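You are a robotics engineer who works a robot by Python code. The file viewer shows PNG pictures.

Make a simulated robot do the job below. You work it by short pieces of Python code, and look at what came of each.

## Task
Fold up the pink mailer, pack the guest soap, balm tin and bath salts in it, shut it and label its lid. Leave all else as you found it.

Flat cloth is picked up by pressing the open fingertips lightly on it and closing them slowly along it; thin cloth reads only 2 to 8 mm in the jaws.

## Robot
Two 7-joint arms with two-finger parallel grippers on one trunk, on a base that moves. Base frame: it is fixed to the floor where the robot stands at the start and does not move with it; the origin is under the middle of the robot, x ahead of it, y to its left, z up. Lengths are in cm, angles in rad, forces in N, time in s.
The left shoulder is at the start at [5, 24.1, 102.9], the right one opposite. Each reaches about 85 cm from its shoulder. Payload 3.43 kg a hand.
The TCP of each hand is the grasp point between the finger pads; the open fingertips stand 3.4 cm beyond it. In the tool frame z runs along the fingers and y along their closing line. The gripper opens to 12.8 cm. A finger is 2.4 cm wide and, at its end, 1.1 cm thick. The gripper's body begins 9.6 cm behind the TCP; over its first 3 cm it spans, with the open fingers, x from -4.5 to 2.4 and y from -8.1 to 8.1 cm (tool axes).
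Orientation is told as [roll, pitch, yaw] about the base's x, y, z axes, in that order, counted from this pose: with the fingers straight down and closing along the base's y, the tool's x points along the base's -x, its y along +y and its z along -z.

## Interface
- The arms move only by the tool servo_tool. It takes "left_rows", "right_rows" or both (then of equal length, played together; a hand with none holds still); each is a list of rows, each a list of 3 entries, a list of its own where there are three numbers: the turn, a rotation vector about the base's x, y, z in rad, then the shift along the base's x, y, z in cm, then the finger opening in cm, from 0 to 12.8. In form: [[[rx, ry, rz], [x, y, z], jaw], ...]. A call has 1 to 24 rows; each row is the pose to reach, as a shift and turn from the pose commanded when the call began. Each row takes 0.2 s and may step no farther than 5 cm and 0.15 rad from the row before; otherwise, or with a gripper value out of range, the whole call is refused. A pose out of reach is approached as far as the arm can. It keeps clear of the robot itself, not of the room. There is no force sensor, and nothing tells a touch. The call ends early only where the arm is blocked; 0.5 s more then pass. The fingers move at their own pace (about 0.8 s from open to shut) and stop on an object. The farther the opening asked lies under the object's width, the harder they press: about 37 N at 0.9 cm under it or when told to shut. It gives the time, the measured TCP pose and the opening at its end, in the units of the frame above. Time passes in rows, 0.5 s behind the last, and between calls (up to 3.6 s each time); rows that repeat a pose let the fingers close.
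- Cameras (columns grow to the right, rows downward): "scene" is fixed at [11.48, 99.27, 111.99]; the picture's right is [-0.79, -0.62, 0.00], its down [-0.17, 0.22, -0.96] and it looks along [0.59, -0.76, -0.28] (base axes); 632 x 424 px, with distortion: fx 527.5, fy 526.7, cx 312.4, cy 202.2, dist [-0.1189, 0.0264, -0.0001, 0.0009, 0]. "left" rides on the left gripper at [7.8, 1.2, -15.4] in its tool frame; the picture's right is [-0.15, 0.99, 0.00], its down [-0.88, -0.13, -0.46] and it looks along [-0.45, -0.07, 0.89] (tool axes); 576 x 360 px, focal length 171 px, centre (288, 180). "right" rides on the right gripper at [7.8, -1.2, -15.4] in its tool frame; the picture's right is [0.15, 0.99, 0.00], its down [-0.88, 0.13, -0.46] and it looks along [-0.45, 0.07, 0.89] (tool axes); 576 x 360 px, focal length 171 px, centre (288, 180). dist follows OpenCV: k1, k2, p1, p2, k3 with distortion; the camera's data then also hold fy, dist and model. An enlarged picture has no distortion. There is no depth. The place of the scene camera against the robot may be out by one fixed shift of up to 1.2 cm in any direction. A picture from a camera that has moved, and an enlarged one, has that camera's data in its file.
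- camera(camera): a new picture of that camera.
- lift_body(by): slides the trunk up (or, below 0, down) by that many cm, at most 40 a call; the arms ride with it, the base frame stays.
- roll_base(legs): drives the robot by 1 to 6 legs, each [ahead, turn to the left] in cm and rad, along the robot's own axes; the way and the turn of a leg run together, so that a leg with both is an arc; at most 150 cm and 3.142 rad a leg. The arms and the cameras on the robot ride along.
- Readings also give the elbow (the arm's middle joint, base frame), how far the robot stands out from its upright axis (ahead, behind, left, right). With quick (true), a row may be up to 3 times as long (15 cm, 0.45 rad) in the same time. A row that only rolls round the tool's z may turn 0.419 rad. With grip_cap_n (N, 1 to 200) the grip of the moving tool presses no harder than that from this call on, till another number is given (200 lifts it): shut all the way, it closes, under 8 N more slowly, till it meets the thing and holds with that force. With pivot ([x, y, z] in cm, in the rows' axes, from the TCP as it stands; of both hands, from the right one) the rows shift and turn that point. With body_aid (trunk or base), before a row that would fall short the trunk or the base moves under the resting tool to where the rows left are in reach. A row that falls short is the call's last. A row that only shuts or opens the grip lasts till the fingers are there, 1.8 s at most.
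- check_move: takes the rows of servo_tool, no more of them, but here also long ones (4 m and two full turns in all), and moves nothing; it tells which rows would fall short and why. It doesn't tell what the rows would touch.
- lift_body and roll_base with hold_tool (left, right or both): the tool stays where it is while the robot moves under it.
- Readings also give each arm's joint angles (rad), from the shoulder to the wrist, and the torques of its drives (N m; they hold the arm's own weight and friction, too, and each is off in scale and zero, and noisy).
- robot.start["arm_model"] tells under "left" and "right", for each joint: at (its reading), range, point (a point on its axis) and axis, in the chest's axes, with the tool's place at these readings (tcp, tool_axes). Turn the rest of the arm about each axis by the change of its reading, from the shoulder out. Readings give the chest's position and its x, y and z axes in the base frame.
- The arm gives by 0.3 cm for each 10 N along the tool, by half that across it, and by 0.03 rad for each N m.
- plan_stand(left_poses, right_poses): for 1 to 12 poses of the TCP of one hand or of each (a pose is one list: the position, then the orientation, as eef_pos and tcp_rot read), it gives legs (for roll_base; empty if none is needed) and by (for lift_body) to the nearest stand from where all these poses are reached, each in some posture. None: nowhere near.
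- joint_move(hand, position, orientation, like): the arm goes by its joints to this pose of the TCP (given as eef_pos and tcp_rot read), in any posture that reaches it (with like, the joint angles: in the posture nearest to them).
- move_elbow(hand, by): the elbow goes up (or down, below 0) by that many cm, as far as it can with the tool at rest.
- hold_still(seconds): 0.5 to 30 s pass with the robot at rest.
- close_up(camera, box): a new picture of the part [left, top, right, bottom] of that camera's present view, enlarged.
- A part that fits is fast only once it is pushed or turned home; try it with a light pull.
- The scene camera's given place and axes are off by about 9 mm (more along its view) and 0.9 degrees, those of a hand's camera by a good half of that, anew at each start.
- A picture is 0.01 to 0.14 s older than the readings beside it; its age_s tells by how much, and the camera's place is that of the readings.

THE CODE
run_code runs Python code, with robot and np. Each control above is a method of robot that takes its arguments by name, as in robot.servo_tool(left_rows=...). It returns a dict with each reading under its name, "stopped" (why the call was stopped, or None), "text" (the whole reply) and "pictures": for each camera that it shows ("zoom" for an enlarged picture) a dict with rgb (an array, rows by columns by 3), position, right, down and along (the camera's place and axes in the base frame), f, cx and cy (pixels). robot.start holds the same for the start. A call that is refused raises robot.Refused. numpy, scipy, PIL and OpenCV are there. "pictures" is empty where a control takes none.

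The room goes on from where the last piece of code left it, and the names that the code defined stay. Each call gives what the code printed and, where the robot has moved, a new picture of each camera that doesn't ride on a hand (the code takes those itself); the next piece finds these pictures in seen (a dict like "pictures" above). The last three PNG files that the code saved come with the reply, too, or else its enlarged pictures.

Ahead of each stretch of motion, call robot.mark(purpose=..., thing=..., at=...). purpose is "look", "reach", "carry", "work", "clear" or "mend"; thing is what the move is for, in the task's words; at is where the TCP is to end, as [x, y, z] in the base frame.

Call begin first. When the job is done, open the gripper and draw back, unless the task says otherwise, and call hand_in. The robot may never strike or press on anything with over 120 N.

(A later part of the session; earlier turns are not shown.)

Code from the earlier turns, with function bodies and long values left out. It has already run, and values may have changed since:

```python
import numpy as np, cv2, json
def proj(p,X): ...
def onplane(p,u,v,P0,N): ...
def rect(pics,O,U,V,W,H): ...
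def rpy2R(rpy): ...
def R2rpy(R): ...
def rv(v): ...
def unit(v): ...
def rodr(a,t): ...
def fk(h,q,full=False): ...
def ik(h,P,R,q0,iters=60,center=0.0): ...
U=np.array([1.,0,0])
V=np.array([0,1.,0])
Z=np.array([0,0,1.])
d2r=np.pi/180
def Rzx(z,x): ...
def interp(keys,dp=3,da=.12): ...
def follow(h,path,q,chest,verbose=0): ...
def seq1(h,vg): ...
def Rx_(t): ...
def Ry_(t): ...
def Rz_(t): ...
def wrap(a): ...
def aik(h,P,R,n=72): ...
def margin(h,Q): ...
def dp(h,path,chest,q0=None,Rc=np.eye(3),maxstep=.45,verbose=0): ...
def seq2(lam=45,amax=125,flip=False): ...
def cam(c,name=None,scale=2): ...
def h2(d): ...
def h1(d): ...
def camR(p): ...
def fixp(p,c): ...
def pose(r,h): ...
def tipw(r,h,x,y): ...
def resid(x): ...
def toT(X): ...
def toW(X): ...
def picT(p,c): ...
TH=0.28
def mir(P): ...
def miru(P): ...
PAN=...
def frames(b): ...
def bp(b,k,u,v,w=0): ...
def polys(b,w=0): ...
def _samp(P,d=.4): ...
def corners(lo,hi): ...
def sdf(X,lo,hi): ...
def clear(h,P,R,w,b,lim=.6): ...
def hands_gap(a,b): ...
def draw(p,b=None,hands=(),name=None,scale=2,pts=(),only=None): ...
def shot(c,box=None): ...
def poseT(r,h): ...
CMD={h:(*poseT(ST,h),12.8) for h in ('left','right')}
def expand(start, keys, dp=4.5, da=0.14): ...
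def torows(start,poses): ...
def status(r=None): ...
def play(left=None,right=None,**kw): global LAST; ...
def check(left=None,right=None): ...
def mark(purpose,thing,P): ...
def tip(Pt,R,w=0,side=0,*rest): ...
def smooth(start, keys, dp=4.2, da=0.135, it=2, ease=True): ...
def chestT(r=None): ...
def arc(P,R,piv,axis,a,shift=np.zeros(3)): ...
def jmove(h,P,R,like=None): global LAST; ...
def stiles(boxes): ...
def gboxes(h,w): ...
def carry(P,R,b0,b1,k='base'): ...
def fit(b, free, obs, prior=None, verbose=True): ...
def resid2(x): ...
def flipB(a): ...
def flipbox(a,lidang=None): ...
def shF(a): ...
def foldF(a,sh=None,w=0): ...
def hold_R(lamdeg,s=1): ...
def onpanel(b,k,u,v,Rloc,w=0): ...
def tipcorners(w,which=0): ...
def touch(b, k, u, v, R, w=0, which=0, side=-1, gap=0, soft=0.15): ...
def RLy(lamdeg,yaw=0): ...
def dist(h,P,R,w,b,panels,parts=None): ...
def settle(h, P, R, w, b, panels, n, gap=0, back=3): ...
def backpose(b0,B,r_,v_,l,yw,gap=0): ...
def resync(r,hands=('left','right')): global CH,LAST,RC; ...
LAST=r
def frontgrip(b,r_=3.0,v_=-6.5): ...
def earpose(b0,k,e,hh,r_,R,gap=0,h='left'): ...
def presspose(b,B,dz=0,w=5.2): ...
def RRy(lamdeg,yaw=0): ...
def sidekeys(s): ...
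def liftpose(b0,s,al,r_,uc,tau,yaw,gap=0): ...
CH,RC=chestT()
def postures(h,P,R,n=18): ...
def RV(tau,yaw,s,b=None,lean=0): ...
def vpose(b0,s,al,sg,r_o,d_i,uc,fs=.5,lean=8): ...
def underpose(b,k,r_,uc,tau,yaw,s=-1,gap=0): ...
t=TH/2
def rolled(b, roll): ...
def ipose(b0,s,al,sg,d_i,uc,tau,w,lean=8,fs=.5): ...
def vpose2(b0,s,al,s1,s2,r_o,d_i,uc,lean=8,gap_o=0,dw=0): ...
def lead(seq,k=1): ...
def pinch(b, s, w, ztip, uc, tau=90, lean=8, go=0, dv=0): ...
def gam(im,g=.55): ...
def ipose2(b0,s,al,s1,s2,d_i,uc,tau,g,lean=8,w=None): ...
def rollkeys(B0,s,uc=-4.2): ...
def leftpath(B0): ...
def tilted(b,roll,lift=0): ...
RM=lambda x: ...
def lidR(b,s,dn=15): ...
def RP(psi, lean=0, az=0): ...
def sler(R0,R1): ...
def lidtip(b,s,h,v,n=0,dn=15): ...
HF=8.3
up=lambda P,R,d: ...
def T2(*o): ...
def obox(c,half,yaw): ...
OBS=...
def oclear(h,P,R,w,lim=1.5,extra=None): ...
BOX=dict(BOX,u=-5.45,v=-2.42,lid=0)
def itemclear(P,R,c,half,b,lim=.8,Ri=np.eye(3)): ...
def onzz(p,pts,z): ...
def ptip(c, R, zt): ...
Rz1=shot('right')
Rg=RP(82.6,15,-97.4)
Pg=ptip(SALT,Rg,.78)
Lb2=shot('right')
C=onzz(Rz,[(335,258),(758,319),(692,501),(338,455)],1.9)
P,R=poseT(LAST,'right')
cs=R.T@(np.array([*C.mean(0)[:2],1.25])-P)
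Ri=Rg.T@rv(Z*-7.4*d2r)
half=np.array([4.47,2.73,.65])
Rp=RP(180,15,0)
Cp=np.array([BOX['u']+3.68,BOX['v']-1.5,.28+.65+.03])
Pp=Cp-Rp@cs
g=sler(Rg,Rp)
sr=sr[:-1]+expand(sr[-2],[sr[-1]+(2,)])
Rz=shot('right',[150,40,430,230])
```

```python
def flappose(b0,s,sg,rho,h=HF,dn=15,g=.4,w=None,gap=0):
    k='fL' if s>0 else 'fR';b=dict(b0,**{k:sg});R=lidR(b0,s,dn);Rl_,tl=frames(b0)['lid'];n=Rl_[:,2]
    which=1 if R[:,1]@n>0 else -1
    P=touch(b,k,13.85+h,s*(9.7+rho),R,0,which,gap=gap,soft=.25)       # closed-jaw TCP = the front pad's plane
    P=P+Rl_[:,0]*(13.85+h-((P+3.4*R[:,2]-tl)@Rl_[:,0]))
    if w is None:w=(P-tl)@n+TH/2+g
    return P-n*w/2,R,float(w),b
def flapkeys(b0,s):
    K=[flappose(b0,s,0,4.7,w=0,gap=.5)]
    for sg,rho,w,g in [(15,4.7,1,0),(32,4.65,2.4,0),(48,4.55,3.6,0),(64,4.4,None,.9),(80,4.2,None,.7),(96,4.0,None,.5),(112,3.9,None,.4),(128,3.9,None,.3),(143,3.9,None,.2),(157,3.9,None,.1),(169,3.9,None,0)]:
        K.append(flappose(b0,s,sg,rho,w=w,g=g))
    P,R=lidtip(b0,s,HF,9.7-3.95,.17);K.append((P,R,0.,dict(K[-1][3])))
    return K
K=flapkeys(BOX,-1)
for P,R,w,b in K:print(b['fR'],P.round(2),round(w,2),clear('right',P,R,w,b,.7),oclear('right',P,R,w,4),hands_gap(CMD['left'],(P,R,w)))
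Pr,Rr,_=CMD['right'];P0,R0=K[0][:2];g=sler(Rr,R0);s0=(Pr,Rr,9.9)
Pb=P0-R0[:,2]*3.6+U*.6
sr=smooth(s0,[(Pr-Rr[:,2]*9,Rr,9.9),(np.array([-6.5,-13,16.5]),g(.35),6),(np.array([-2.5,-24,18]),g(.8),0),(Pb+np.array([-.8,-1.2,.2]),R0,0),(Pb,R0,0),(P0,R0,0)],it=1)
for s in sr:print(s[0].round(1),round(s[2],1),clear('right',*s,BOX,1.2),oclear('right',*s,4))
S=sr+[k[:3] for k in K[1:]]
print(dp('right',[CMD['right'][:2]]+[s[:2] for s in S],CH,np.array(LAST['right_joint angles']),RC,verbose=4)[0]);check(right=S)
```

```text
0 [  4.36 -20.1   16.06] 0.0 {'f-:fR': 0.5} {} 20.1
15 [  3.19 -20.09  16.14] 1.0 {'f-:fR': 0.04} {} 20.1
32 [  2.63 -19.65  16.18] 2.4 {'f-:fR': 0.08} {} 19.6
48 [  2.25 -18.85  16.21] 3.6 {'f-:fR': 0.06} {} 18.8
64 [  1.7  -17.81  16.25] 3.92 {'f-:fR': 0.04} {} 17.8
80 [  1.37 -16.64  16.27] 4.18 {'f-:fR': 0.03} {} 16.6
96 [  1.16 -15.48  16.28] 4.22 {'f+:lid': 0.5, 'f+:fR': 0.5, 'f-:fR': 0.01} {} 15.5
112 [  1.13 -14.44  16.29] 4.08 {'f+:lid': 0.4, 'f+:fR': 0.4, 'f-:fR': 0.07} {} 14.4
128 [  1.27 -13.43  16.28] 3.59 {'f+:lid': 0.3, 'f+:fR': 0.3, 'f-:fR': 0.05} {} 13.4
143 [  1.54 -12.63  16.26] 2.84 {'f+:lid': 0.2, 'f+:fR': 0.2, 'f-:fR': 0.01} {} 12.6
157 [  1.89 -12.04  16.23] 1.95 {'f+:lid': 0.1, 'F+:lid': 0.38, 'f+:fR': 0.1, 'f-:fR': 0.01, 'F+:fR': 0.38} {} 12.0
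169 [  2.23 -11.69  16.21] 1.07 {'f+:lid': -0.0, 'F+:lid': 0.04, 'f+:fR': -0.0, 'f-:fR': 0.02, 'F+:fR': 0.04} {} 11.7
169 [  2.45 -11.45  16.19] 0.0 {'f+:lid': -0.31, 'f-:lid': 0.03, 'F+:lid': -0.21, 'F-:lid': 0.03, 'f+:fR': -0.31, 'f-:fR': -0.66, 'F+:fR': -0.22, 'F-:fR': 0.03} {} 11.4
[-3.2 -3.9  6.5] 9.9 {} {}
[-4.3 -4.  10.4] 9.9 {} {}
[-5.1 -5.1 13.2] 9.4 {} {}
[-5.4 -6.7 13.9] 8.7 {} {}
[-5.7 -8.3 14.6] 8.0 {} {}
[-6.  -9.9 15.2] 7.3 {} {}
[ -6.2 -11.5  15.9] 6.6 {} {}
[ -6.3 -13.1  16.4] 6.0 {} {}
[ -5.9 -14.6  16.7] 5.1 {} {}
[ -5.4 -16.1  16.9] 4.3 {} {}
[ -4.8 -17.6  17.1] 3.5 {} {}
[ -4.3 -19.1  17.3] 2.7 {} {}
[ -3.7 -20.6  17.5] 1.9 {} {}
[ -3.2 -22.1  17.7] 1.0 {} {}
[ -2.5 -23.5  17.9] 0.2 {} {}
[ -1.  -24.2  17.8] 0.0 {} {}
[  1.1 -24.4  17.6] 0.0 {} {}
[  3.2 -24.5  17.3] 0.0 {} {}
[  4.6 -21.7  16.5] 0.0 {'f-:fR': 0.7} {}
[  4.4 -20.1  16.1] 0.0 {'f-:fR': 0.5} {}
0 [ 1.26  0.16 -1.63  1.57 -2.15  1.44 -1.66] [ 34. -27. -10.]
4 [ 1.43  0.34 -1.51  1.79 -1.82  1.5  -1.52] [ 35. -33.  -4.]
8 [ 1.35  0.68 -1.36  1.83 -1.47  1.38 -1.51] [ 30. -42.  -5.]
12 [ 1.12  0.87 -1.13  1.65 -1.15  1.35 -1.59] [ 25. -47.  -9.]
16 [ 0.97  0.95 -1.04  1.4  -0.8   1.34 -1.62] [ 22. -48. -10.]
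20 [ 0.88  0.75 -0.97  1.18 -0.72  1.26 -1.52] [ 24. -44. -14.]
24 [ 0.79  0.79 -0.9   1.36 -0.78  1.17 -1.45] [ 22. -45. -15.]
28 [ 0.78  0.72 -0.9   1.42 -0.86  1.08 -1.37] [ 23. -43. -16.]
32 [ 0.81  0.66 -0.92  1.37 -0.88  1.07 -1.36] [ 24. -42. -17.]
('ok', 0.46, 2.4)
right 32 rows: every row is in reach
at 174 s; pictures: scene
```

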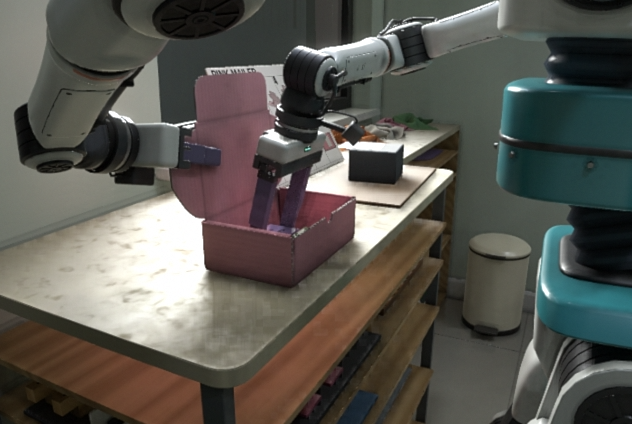

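```python
mark('clear','bath salts',Pr-Rr[:,2]*9)
print(play(right=[s0],grip_cap_n=200))
mark('reach','pink mailer, right lid flap',P0)
print(play(right=sr[:-1]));status()
Rx=shot('right',[150,20,430,230]);Sz=shot('scene',[140,50,460,300]);Lx=shot('left',[180,60,420,260])
draw(Rx,BOX,name='a.png',only=['lid','fR','tuck','oR','B']);draw(Sz,BOX,name='b.png',only=['lid','fR','fL','tuck','oL','F']);draw(Lx,None,name='c.png');pass
```

```text
True
True
left P [ 2.55  7.12 16.18] err [-0.07 -0.04 -0.  ] [-0.001 -0.003  0.005] w 0.23 q [ 1.41  0.82 -1.91  1.25 -0.03  1.09 -1.89] m 0.66
right P [  4.59 -21.81  16.61] err [ 0.01 -0.14  0.14] [0.003 0.003 0.001] w 0.0 q [ 0.87  0.76 -0.89  1.16 -0.75  1.32 -1.5 ] m 0.69
at 179 s; pictures: scene, a.png, b.png, c.png
```

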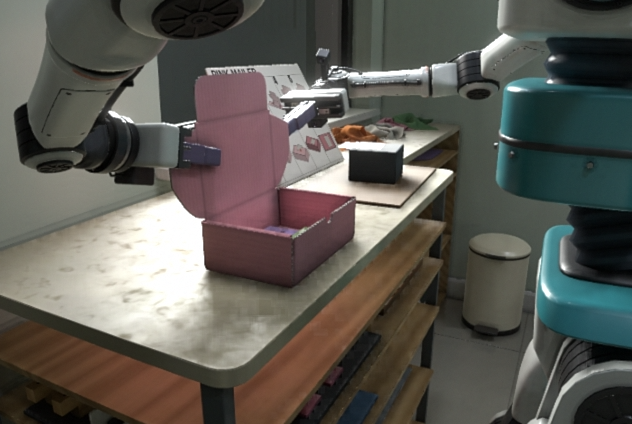

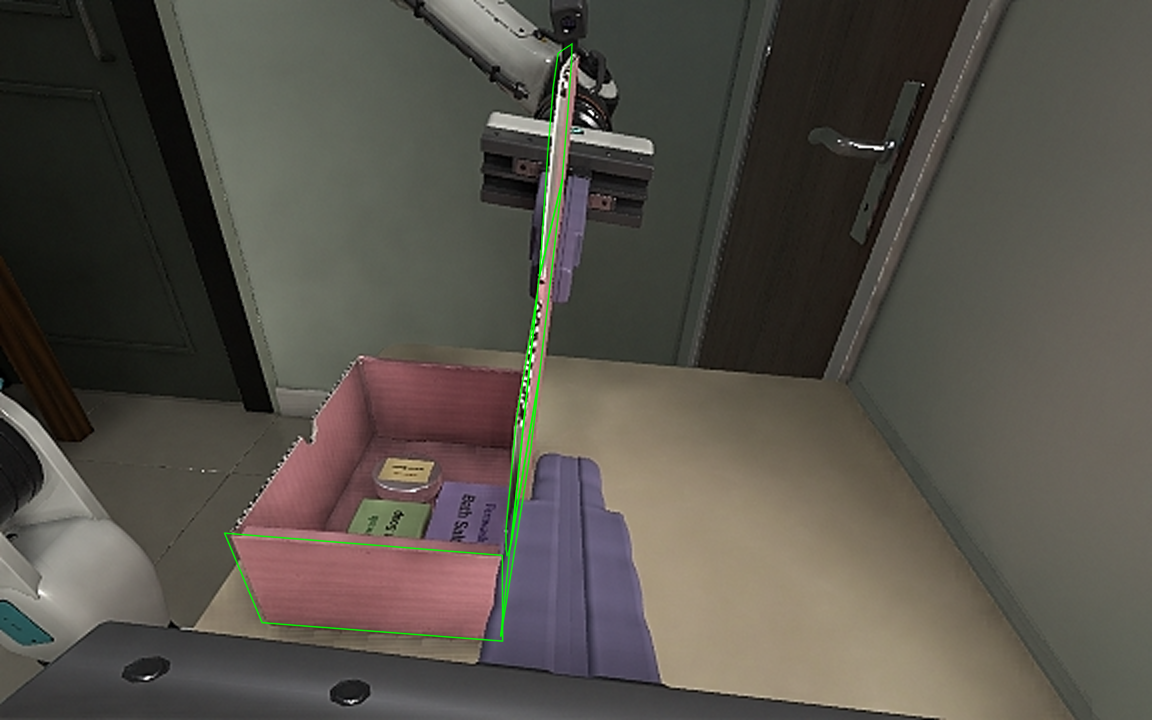

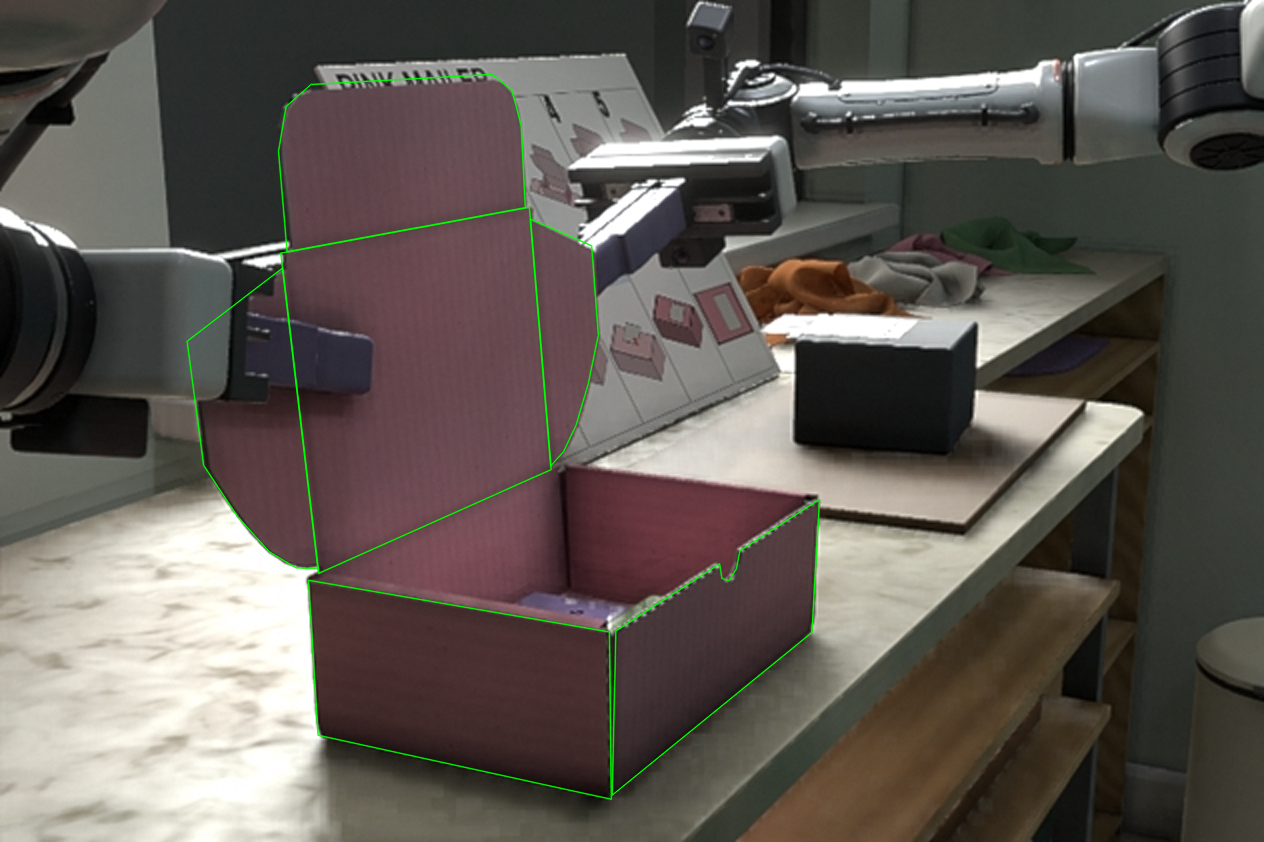

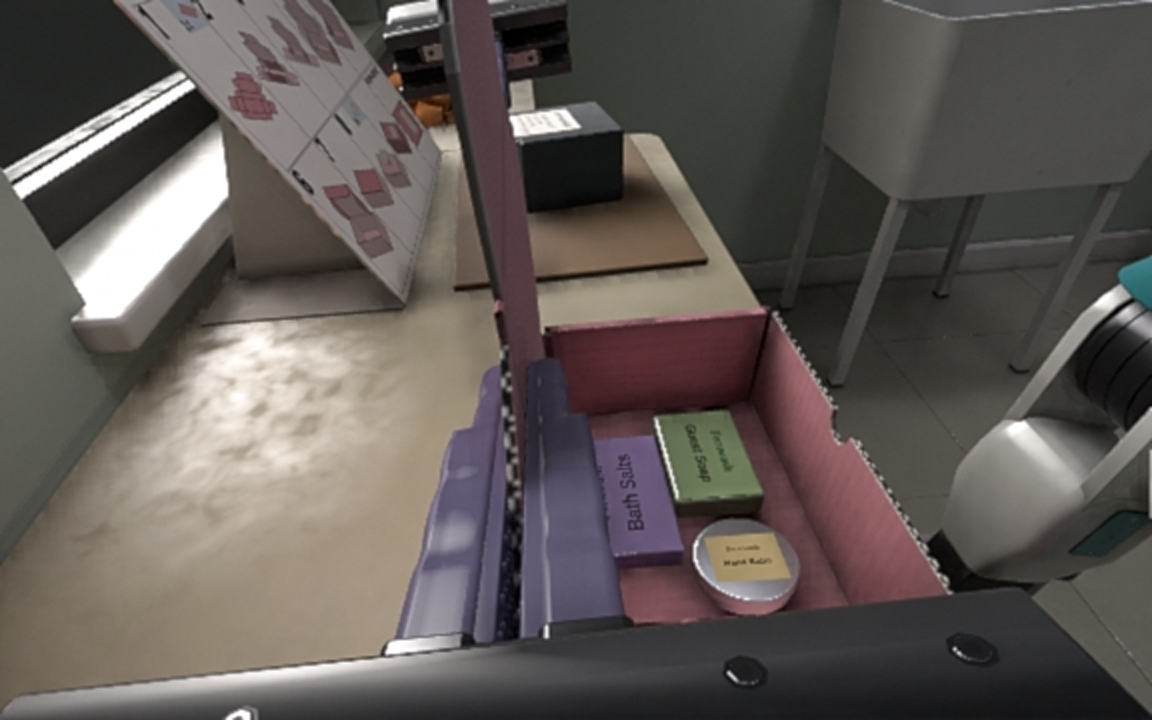

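```python
sr=[k[:3] for k in K];sr=lead(sr[:-1]+[sr[-1][:2]+(.5,),sr[-1]])
print([round(s[2],2) for s in sr])
cur=0;S=[]
for s in sr:
    if abs(s[2]-cur)>=.3:cur=s[2]
    S.append((s[0],s[1],cur))
mark('work','pink mailer, right lid flap',S[-1][0])
print(play(right=S));status()
Rx=shot('right',[150,20,430,230]);Sz=shot('scene',[140,50,460,300]);bb=dict(BOX,fR=176)
draw(Rx,None,name='a.png');draw(Sz,bb,name='b.png',only=['lid','fR','fL','tuck','oL','F']);pass
```

```text
[1.0, 2.4, 3.6, 3.92, 4.18, 4.22, 4.08, 3.59, 2.84, 1.95, 1.07, 0.5, 0.0, 0.0]
True
left P [ 2.67  7.7  16.11] err [ 0.05  0.54 -0.07] [-0.001  0.001  0.003] w 0.23 q [ 1.41  0.82 -1.91  1.24 -0.03  1.11 -1.89] m 0.66
right P [  2.31 -11.92  16.22] err [-0.14 -0.46  0.03] [-0.002 -0.002 -0.001] w 0.71 q [ 0.83  0.68 -0.95  1.39 -0.86  1.06 -1.36] m 0.95
at 182 s; pictures: scene, a.png, b.png
```

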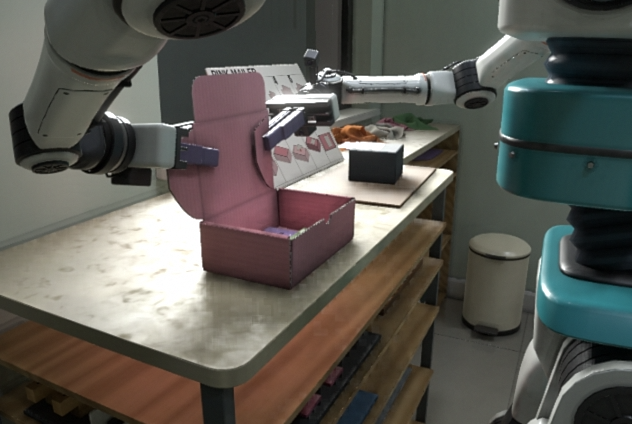

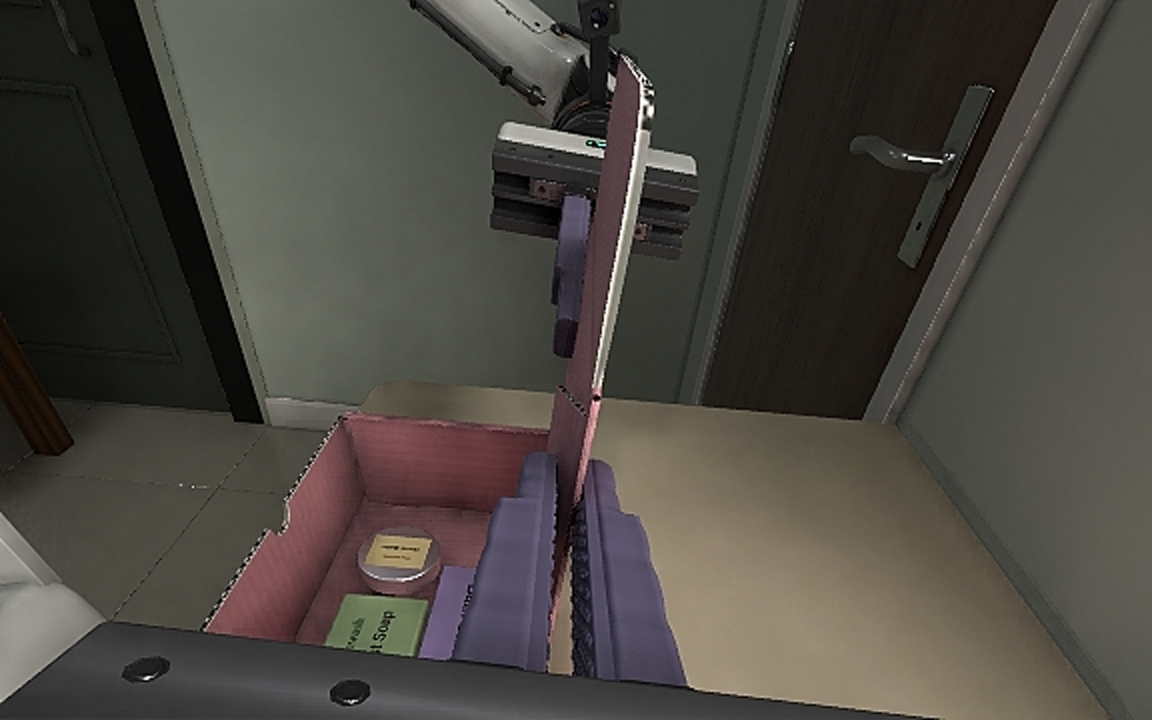

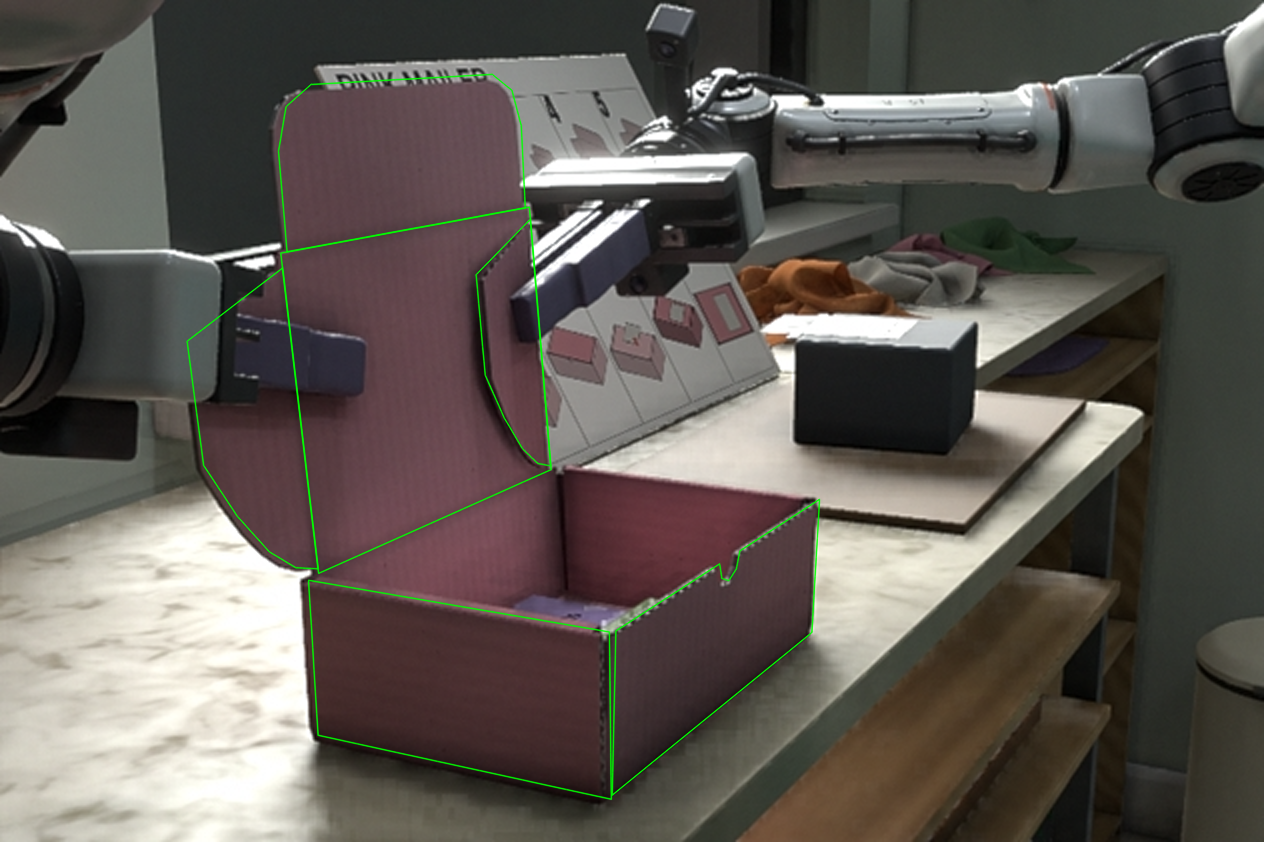

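```python
Pr,Rr,_=CMD['right'];sr=[(Pr-V*.5,Rr,0.),(Pr-V*1.0,Rr,0.)]
KL=flapkeys(BOX,1);P0,R0=KL[0][:2];Pl,Rl,_=CMD['left']
s0=(Pl,Rl,2.4);Pb=P0-R0[:,2]*3.2+U*.5
sl=[CMD['left'],CMD['left'],s0,s0,s0]+smooth(s0,[(Pl-Rl[:,2]*11.8,Rl,2.4),(Pb-R0[:,2]*.8,R0,0),(Pb,R0,0),(P0-R0[:,2]*1.6+U*.3,R0,0)],dp=3.8,it=0)
for s in sl:print(s[0].round(1),round(s[2],1),clear('left',*s,dict(BOX,fR=173),1.2))
check(sl,sr)
```

```text
[ 2.6  7.2 16.2] 0 {'f+:lid': -0.14, 'f-:lid': -0.14, 'F+:lid': 0.28, 'F-:lid': 0.28, 'f+:fL': -0.14, 'f-:fL': -0.14, 'F+:fL': -0.14, 'F-:fL': -0.14}
[ 2.6  7.2 16.2] 0 {'f+:lid': -0.14, 'f-:lid': -0.14, 'F+:lid': 0.28, 'F-:lid': 0.28, 'f+:fL': -0.14, 'f-:fL': -0.14, 'F+:fL': -0.14, 'F-:fL': -0.14}
[ 2.6  7.2 16.2] 2.4 {'f+:lid': 1.06, 'f-:lid': 1.06, 'F+:lid': 1.13, 'F-:lid': 1.13, 'f+:fL': 1.06, 'f-:fL': 1.06, 'F+:fL': 1.06, 'F-:fL': 1.06}
[ 2.6  7.2 16.2] 2.4 {'f+:lid': 1.06, 'f-:lid': 1.06, 'F+:lid': 1.13, 'F-:lid': 1.13, 'f+:fL': 1.06, 'f-:fL': 1.06, 'F+:fL': 1.06, 'F-:fL': 1.06}
[ 2.6  7.2 16.2] 2.4 {'f+:lid': 1.06, 'f-:lid': 1.06, 'F+:lid': 1.13, 'F-:lid': 1.13, 'f+:fL': 1.06, 'f-:fL': 1.06, 'F+:fL': 1.06, 'F-:fL': 1.06}
[ 2.7  9.2 16.7] 2.4 {'f+:lid': 1.06, 'f-:lid': 1.06, 'f+:fL': 1.06, 'f-:fL': 1.06, 'F+:fL': 1.06, 'F-:fL': 1.06}
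[ 2.7 12.5 17.6] 2.4 {'f+:fL': 1.06, 'f-:fL': 1.06, 'F+:fL': 1.06, 'F-:fL': 1.06}
[ 2.8 15.8 18.5] 2.4 {'f+:fL': 1.06, 'f-:fL': 1.06}
[ 3.3 18.7 18.8] 1.9 {}
[ 4.9 18.1 16.8] 0.0 {}
[ 4.7 16.8 16.5] 0.0 {'f+:fL': 0.8}
left 11 rows: every row is in reach
right 2 rows: every row is in reach
at 182 s; pictures: scene
```

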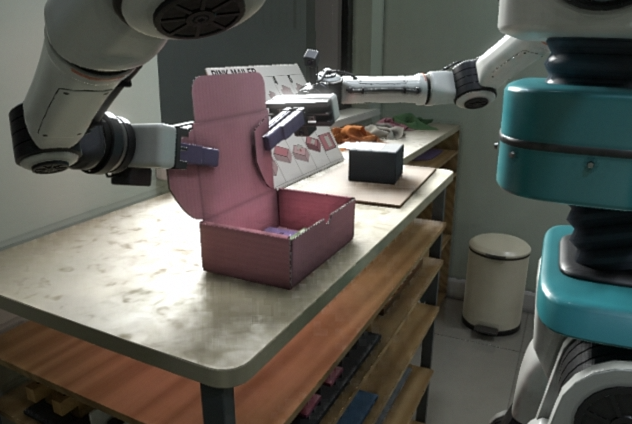

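```python
sl=sl[:8]+[(np.array([3.0,18.3,18.8]),R0,1.2),(np.array([4.2,18.6,17.8]),R0,0),(np.array([4.9,18.1,16.8]),R0,0),sl[-1]]
mark('reach','pink mailer, left lid flap',P0)
print(play(sl,sr));status()
Lx=shot('left',[150,20,430,230]);Sz=shot('scene',[140,50,460,300]);bb=dict(BOX,fR=173)
draw(Lx,bb,name='a.png',only=['lid','fL','tuck','oL','B']);draw(Sz,bb,name='b.png',only=['lid','fR','fL','tuck','oL','F']);pass
```

```text
True
left P [ 4.8  16.78 16.49] err [ 0.11 -0.03  0.02] [0.001 0.001 0.004] w 0.0 q [ 1.37  0.8  -1.88  0.88 -0.04  1.44 -1.92] m 0.57
right P [  2.34 -12.48  16.17] err [-0.11 -0.03 -0.02] [-0.002 -0.001 -0.001] w 0.7 q [ 0.83  0.69 -0.94  1.38 -0.85  1.07 -1.37] m 0.94
at 185 s; pictures: scene, a.png, b.png
```

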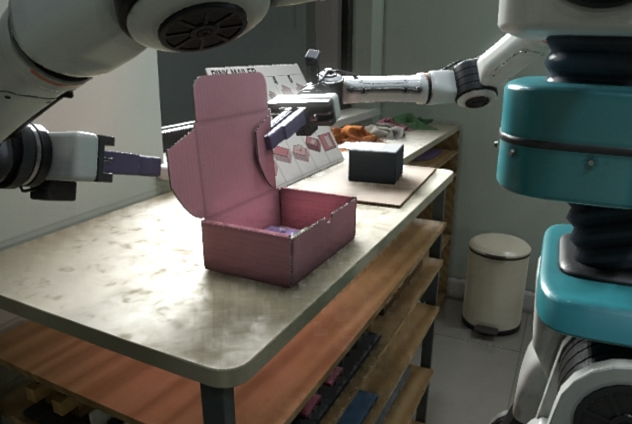

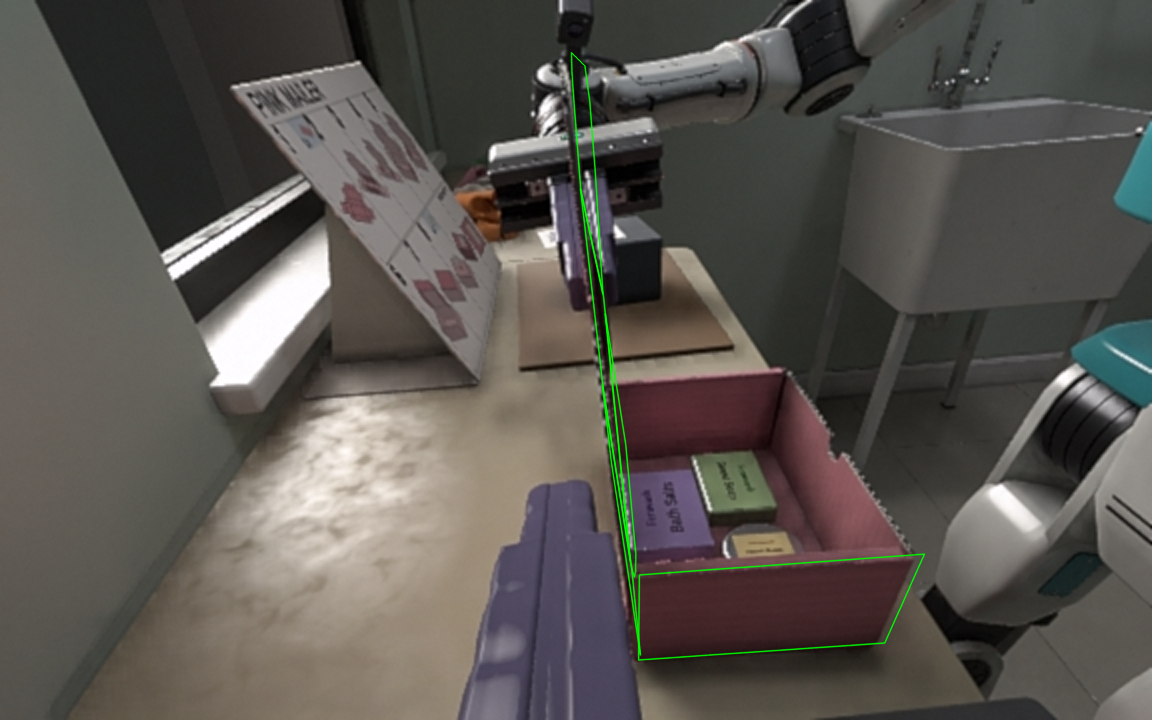

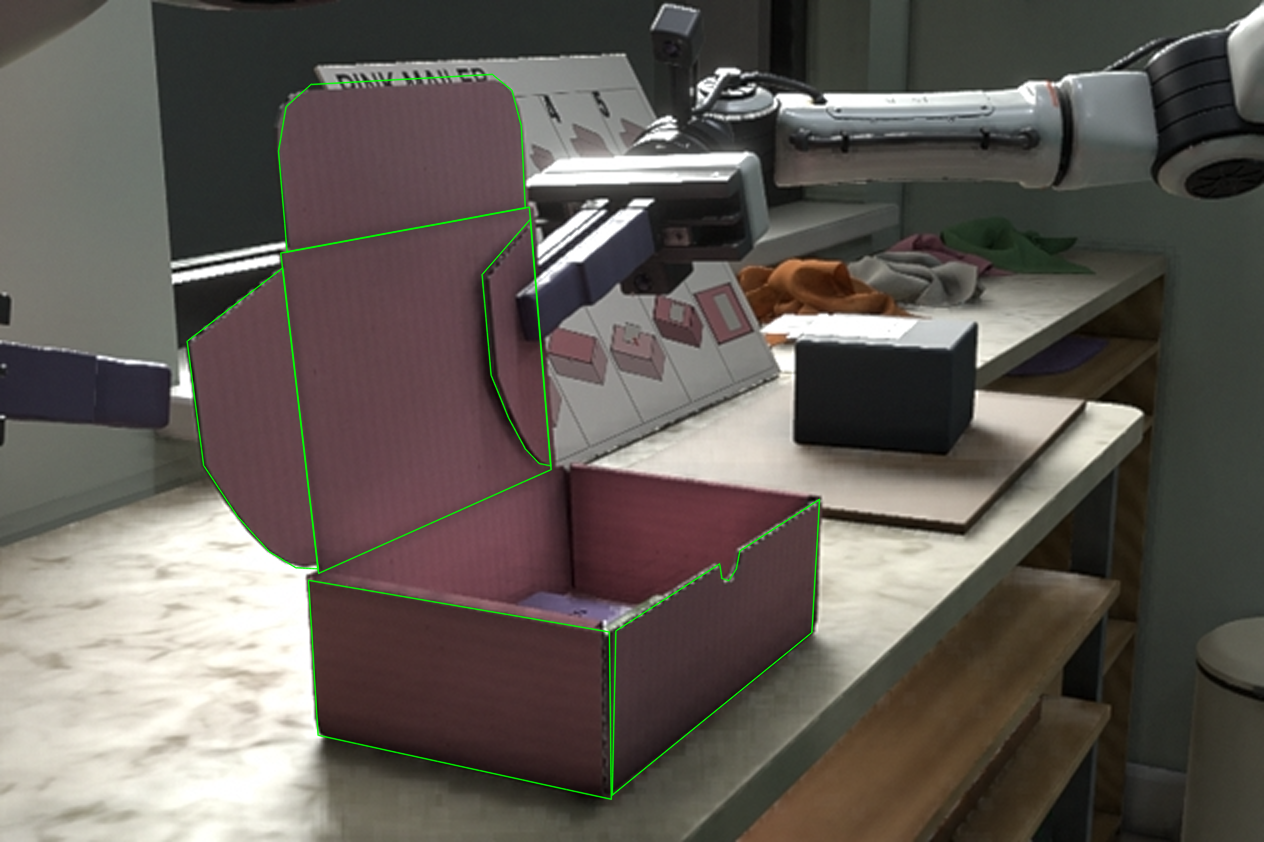

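```python
BOX=dict(BOX,v=-2.5,fR=173)
K=[flappose(BOX,1,0,4.7,w=0,gap=.5)]
for sg,rho,w,g in [(15,4.7,1,0),(32,4.65,2.4,0),(48,4.55,3.6,0),(64,4.4,None,.9),(80,4.2,None,.7),(96,4.0,None,.5),(112,4.0,None,.4),(128,4.1,None,.3),(143,4.2,None,.2),(157,3.95,None,.1),(169,3.7,None,0)]:
    K.append(flappose(BOX,1,sg,rho,w=w,g=g))
Pf,Rf=lidtip(BOX,1,HF,9.7-3.35,.2)
S=[k[:3] for k in K]+[(Pf,Rf,.5),(Pf,Rf,0.)]
for s in S:print(s[0].round(2),round(s[2],2))
S=lead(S);cur=0;S2=[]
for s in S:
    if abs(s[2]-cur)>=.3:cur=s[2]
    S2.append((s[0],s[1],cur))
mark('work','pink mailer, left lid flap',Pf)
print(play(S2));status()
Lx=shot('left',[150,20,430,230]);Sz=shot('scene',[140,50,460,300]);BOX=dict(BOX,fL=173)
draw(Lx,None,name='a.png');draw(Sz,BOX,name='b.png',only=['lid','fR','fL','tuck','oL','F']);pass
```

```text
[ 4.36 15.18 16.06] 0.0
[ 3.19 15.17 16.14] 1.0
[ 2.63 14.73 16.18] 2.4
[ 2.25 13.93 16.21] 3.6
[ 1.7  12.89 16.25] 3.92
[ 1.37 11.72 16.27] 4.18
[ 1.16 10.56 16.28] 4.22
[ 1.08  9.48 16.29] 4.17
[ 1.19  8.39 16.28] 3.75
[ 1.45  7.47 16.26] 3.02
[ 1.88  7.08 16.23] 1.97
[ 2.25  6.96 16.21] 1.03
[ 2.42  7.13 16.19] 0.5
[ 2.42  7.13 16.19] 0.0
True
left P [ 2.32  7.34 16.35] err [-0.11  0.21  0.16] [-0.     0.002  0.003] w 0.67 q [ 1.42  0.83 -1.9   1.26 -0.04  1.1  -1.88] m 0.67
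right P [  2.4  -12.77  16.26] err [-0.05 -0.31  0.07] [-0.002  0.001  0.001] w 0.68 q [ 0.83  0.7  -0.94  1.38 -0.84  1.08 -1.37] m 0.93
at 188 s; pictures: scene, a.png, b.png
```

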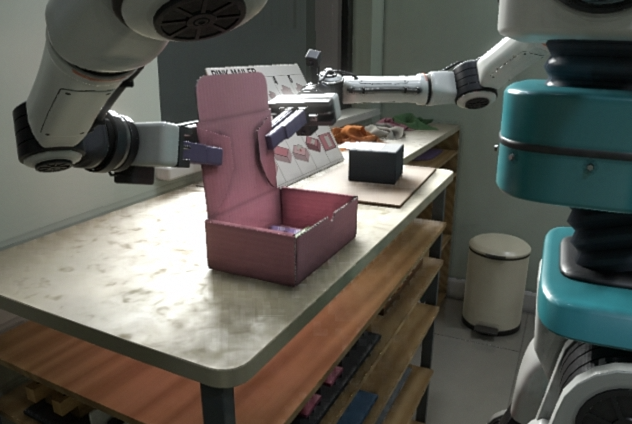

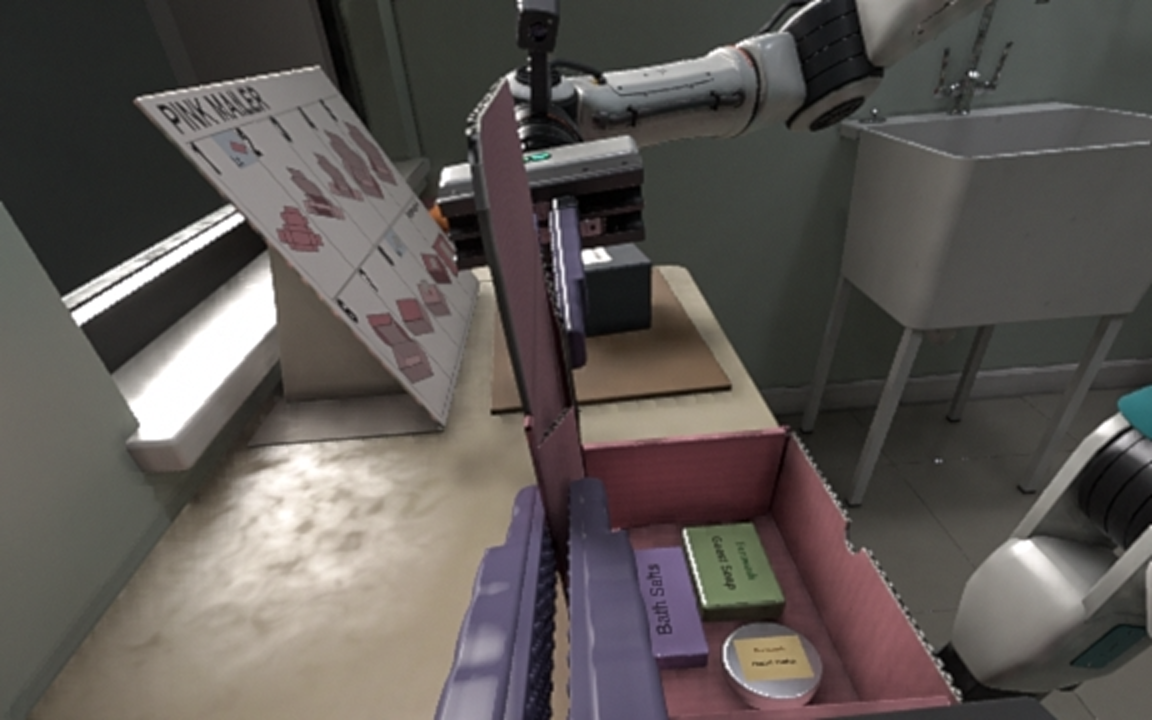

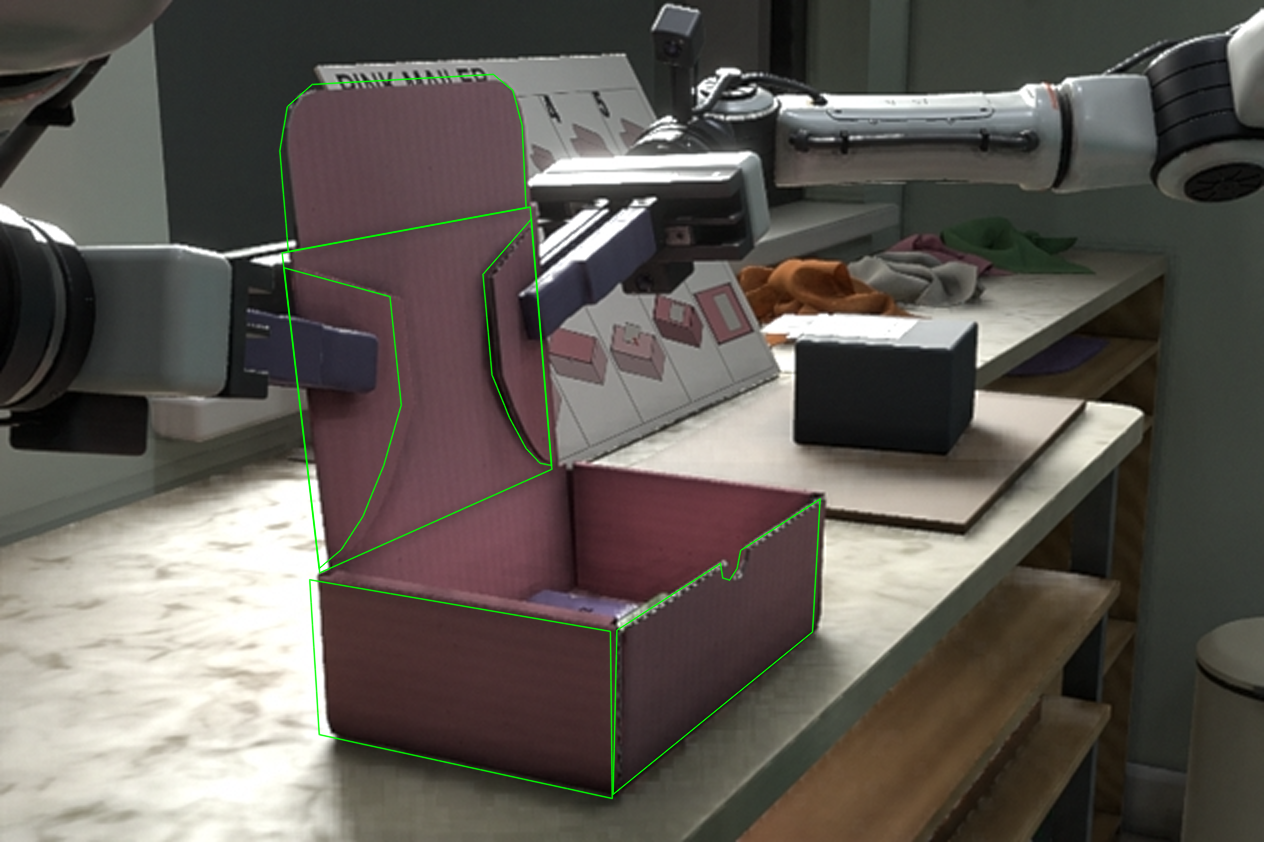

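```python
obs=[(Sz,2,[('oL',7.1,17.75,-t,318,578),('oL',7.1,10.8,-t,328,733),('F',-6.95,10.45,-t,619,792),('F',-13.85,10.45,0,619,626),('F',-13.85,-10.45,0,823,496),('F',-6.95,-10.45,-t,818,628),('lid',27.3,9.7,0,294,250),('lid',27.3,-9.7,0,533,207)])]
b1=fit(BOX,['u','v','yaw','lid'],obs)
PAN['tuck']=PAN['tuck'][:3]+([(27.3,9.4),(31.3,9.4),(32.8,8.7),(33.45,6.9),(33.45,-6.9),(32.8,-8.7),(31.3,-9.4),(27.3,-9.4)],)
BOX=dict(BOX,u=-5.5,v=-2.85,yaw=0,lid=0)
def th(b,theta):return dict(b,lid=180-b['B']-theta-(180-2*b['B'])+0) if 0 else dict(b,lid=(180-b['B'])-theta)
b48=th(BOX,48);print(b48['lid'],bp(b48,'lid',27.3,0),bp(b48,'lid',13.85,0))
Pl,Rl,_=CMD['left'];Pr,Rr,_=CMD['right'];Pl=Pl+V*.15;Pr=Pr-V*.35
L=np.linspace(0,b48['lid'],8)[1:];L=b48['lid']*np.array([.08,.22,.38,.54,.7,.85,.95,1])
sl=[carry(Pl,Rl,BOX,dict(BOX,lid=x),'lid')+(0.,) for x in L];sr=[carry(Pr,Rr,BOX,dict(BOX,lid=x),'lid')+(0.,) for x in L]
rel=[flappose(b48,-1,sg,3.0,g=g) for sg,g in [(160,.15),(142,.25),(124,.35),(106,.45),(90,.5),(76,.5)]]
for P,R,w,b in rel:print(b['fR'],P.round(2),round(w,2),clear('right',P,R,w,b,1.2),oclear('right',P,R,w,4))
print(sr[-1][0],clear('left',*sl[-1][:2],.68,b48,1.5));check(sl,sr+[r[:3] for r in rel])
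```

```text
{'u': -5.46, 'v': -2.98, 'yaw': 0.16, 'lid': 0.29} rms cm 0.085 max 0.17
46 [-7.06848699 -2.85       17.01848985] [ 1.93131967 -2.85        7.02319195]
160 [ -4.56 -13.21  13.54] 1.51 {'f+:lid': 0.15, 'f-:lid': 1.08, 'F+:lid': 1.09, 'f+:fR': 0.15, 'f-:fR': 0.01, 'F+:fR': 1.09} {}
142 [ -4.81 -13.81  13.31] 2.39 {'f+:lid': 0.25, 'f+:fR': 0.25, 'f-:fR': 0.06} {}
124 [ -4.97 -14.6   13.16] 3.03 {'f+:lid': 0.35, 'f+:fR': 0.35, 'f-:fR': 0.08} {}
106 [ -5.   -15.52  13.14] 3.29 {'f+:lid': 0.45, 'f+:fR': 0.45, 'f-:fR': 0.01} {}
90 [ -4.88 -16.28  13.24] 3.09 {'f+:lid': 0.52, 'f+:fR': 0.52, 'f-:fR': 0.01} {}
76 [ -4.73 -17.07  13.38] 2.67 {'f+:lid': 0.98, 'f+:fR': 0.99, 'f-:fR': 0.02} {}
[ -4.3028908  -12.80414781  13.7674649 ] {'f+:lid': 0.35, 'f-:lid': 0.05, 'F+:lid': 0.94, 'F-:lid': 0.85, 'f+:fL': -0.04, 'f-:fL': 0.05, 'F+:fL': 0.95, 'F-:fL': 0.85}
left 8 rows: every row is in reach
right 14 rows: every row is in reach
at 188 s; pictures: scene
```

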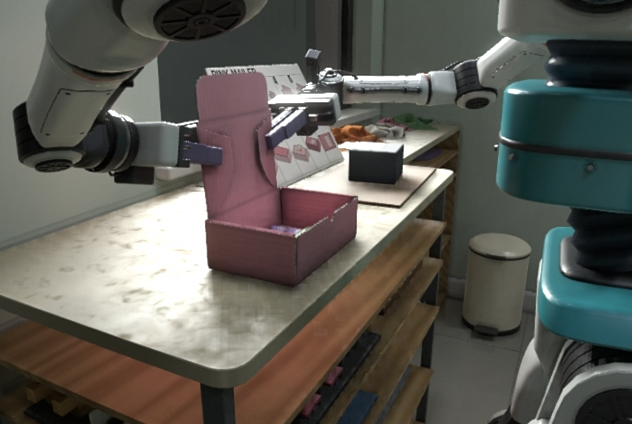

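```python
BOX=dict(BOX,v=-2.95);b48=th(BOX,48)
rel=[flappose(b48,-1,sg,3.0,g=g) for sg,g in [(160,.15),(142,.25),(124,.35),(106,.45),(92,.5),(80,.5),(68,.5)]]
W=[2.4,3.0,3.3,3.3,3.3,3.3,3.3]
rr=[sr[-1][:2]+(1.5,)]+[(r[0],r[1],w) for r,w in zip(rel,W)]
# keep the front finger on its arc when the opening stays at 3.3
nl=frames(b48)['lid'][0][:,2]
rr=[rr[0]]+[(r[0]+nl*(r[2]-w)/2*(i>=3),r[1],w) for i,(r,w) in enumerate(zip(rel,W))]
mark('work','pink mailer, lid',sr[-1][0])
print(play(sl,sr+rr));status()
BOX=dict(b48,fR=88)
Rx=shot('right',[150,20,430,230]);Sz=shot('scene',[150,120,400,300]);Lx=shot('left',[200,60,440,240])
draw(Rx,BOX,name='a.png',only=['lid','fR','tuck','oR']);draw(Sz,BOX,name='b.png',only=['lid','fR','fL','tuck','oL','F']);draw(Lx,BOX,name='c.png',only=['fR','tuck','iR']);pass
```

```text
True
left P [-4.37  7.31 13.92] err [-0.05  0.02  0.17] [-0.002 -0.001  0.004] w 0.67 q [ 1.11  1.1  -1.66  1.69 -0.06  0.75 -2.8 ] m 0.20
right P [ -4.41 -17.55  13.92] err [-0.12 -0.    0.15] [-0.003  0.003  0.005] w 3.33 q [ 0.35  0.92 -0.64  1.76 -0.85  0.85 -2.23] m 0.76
at 192 s; pictures: scene, a.png, b.png, c.png
```

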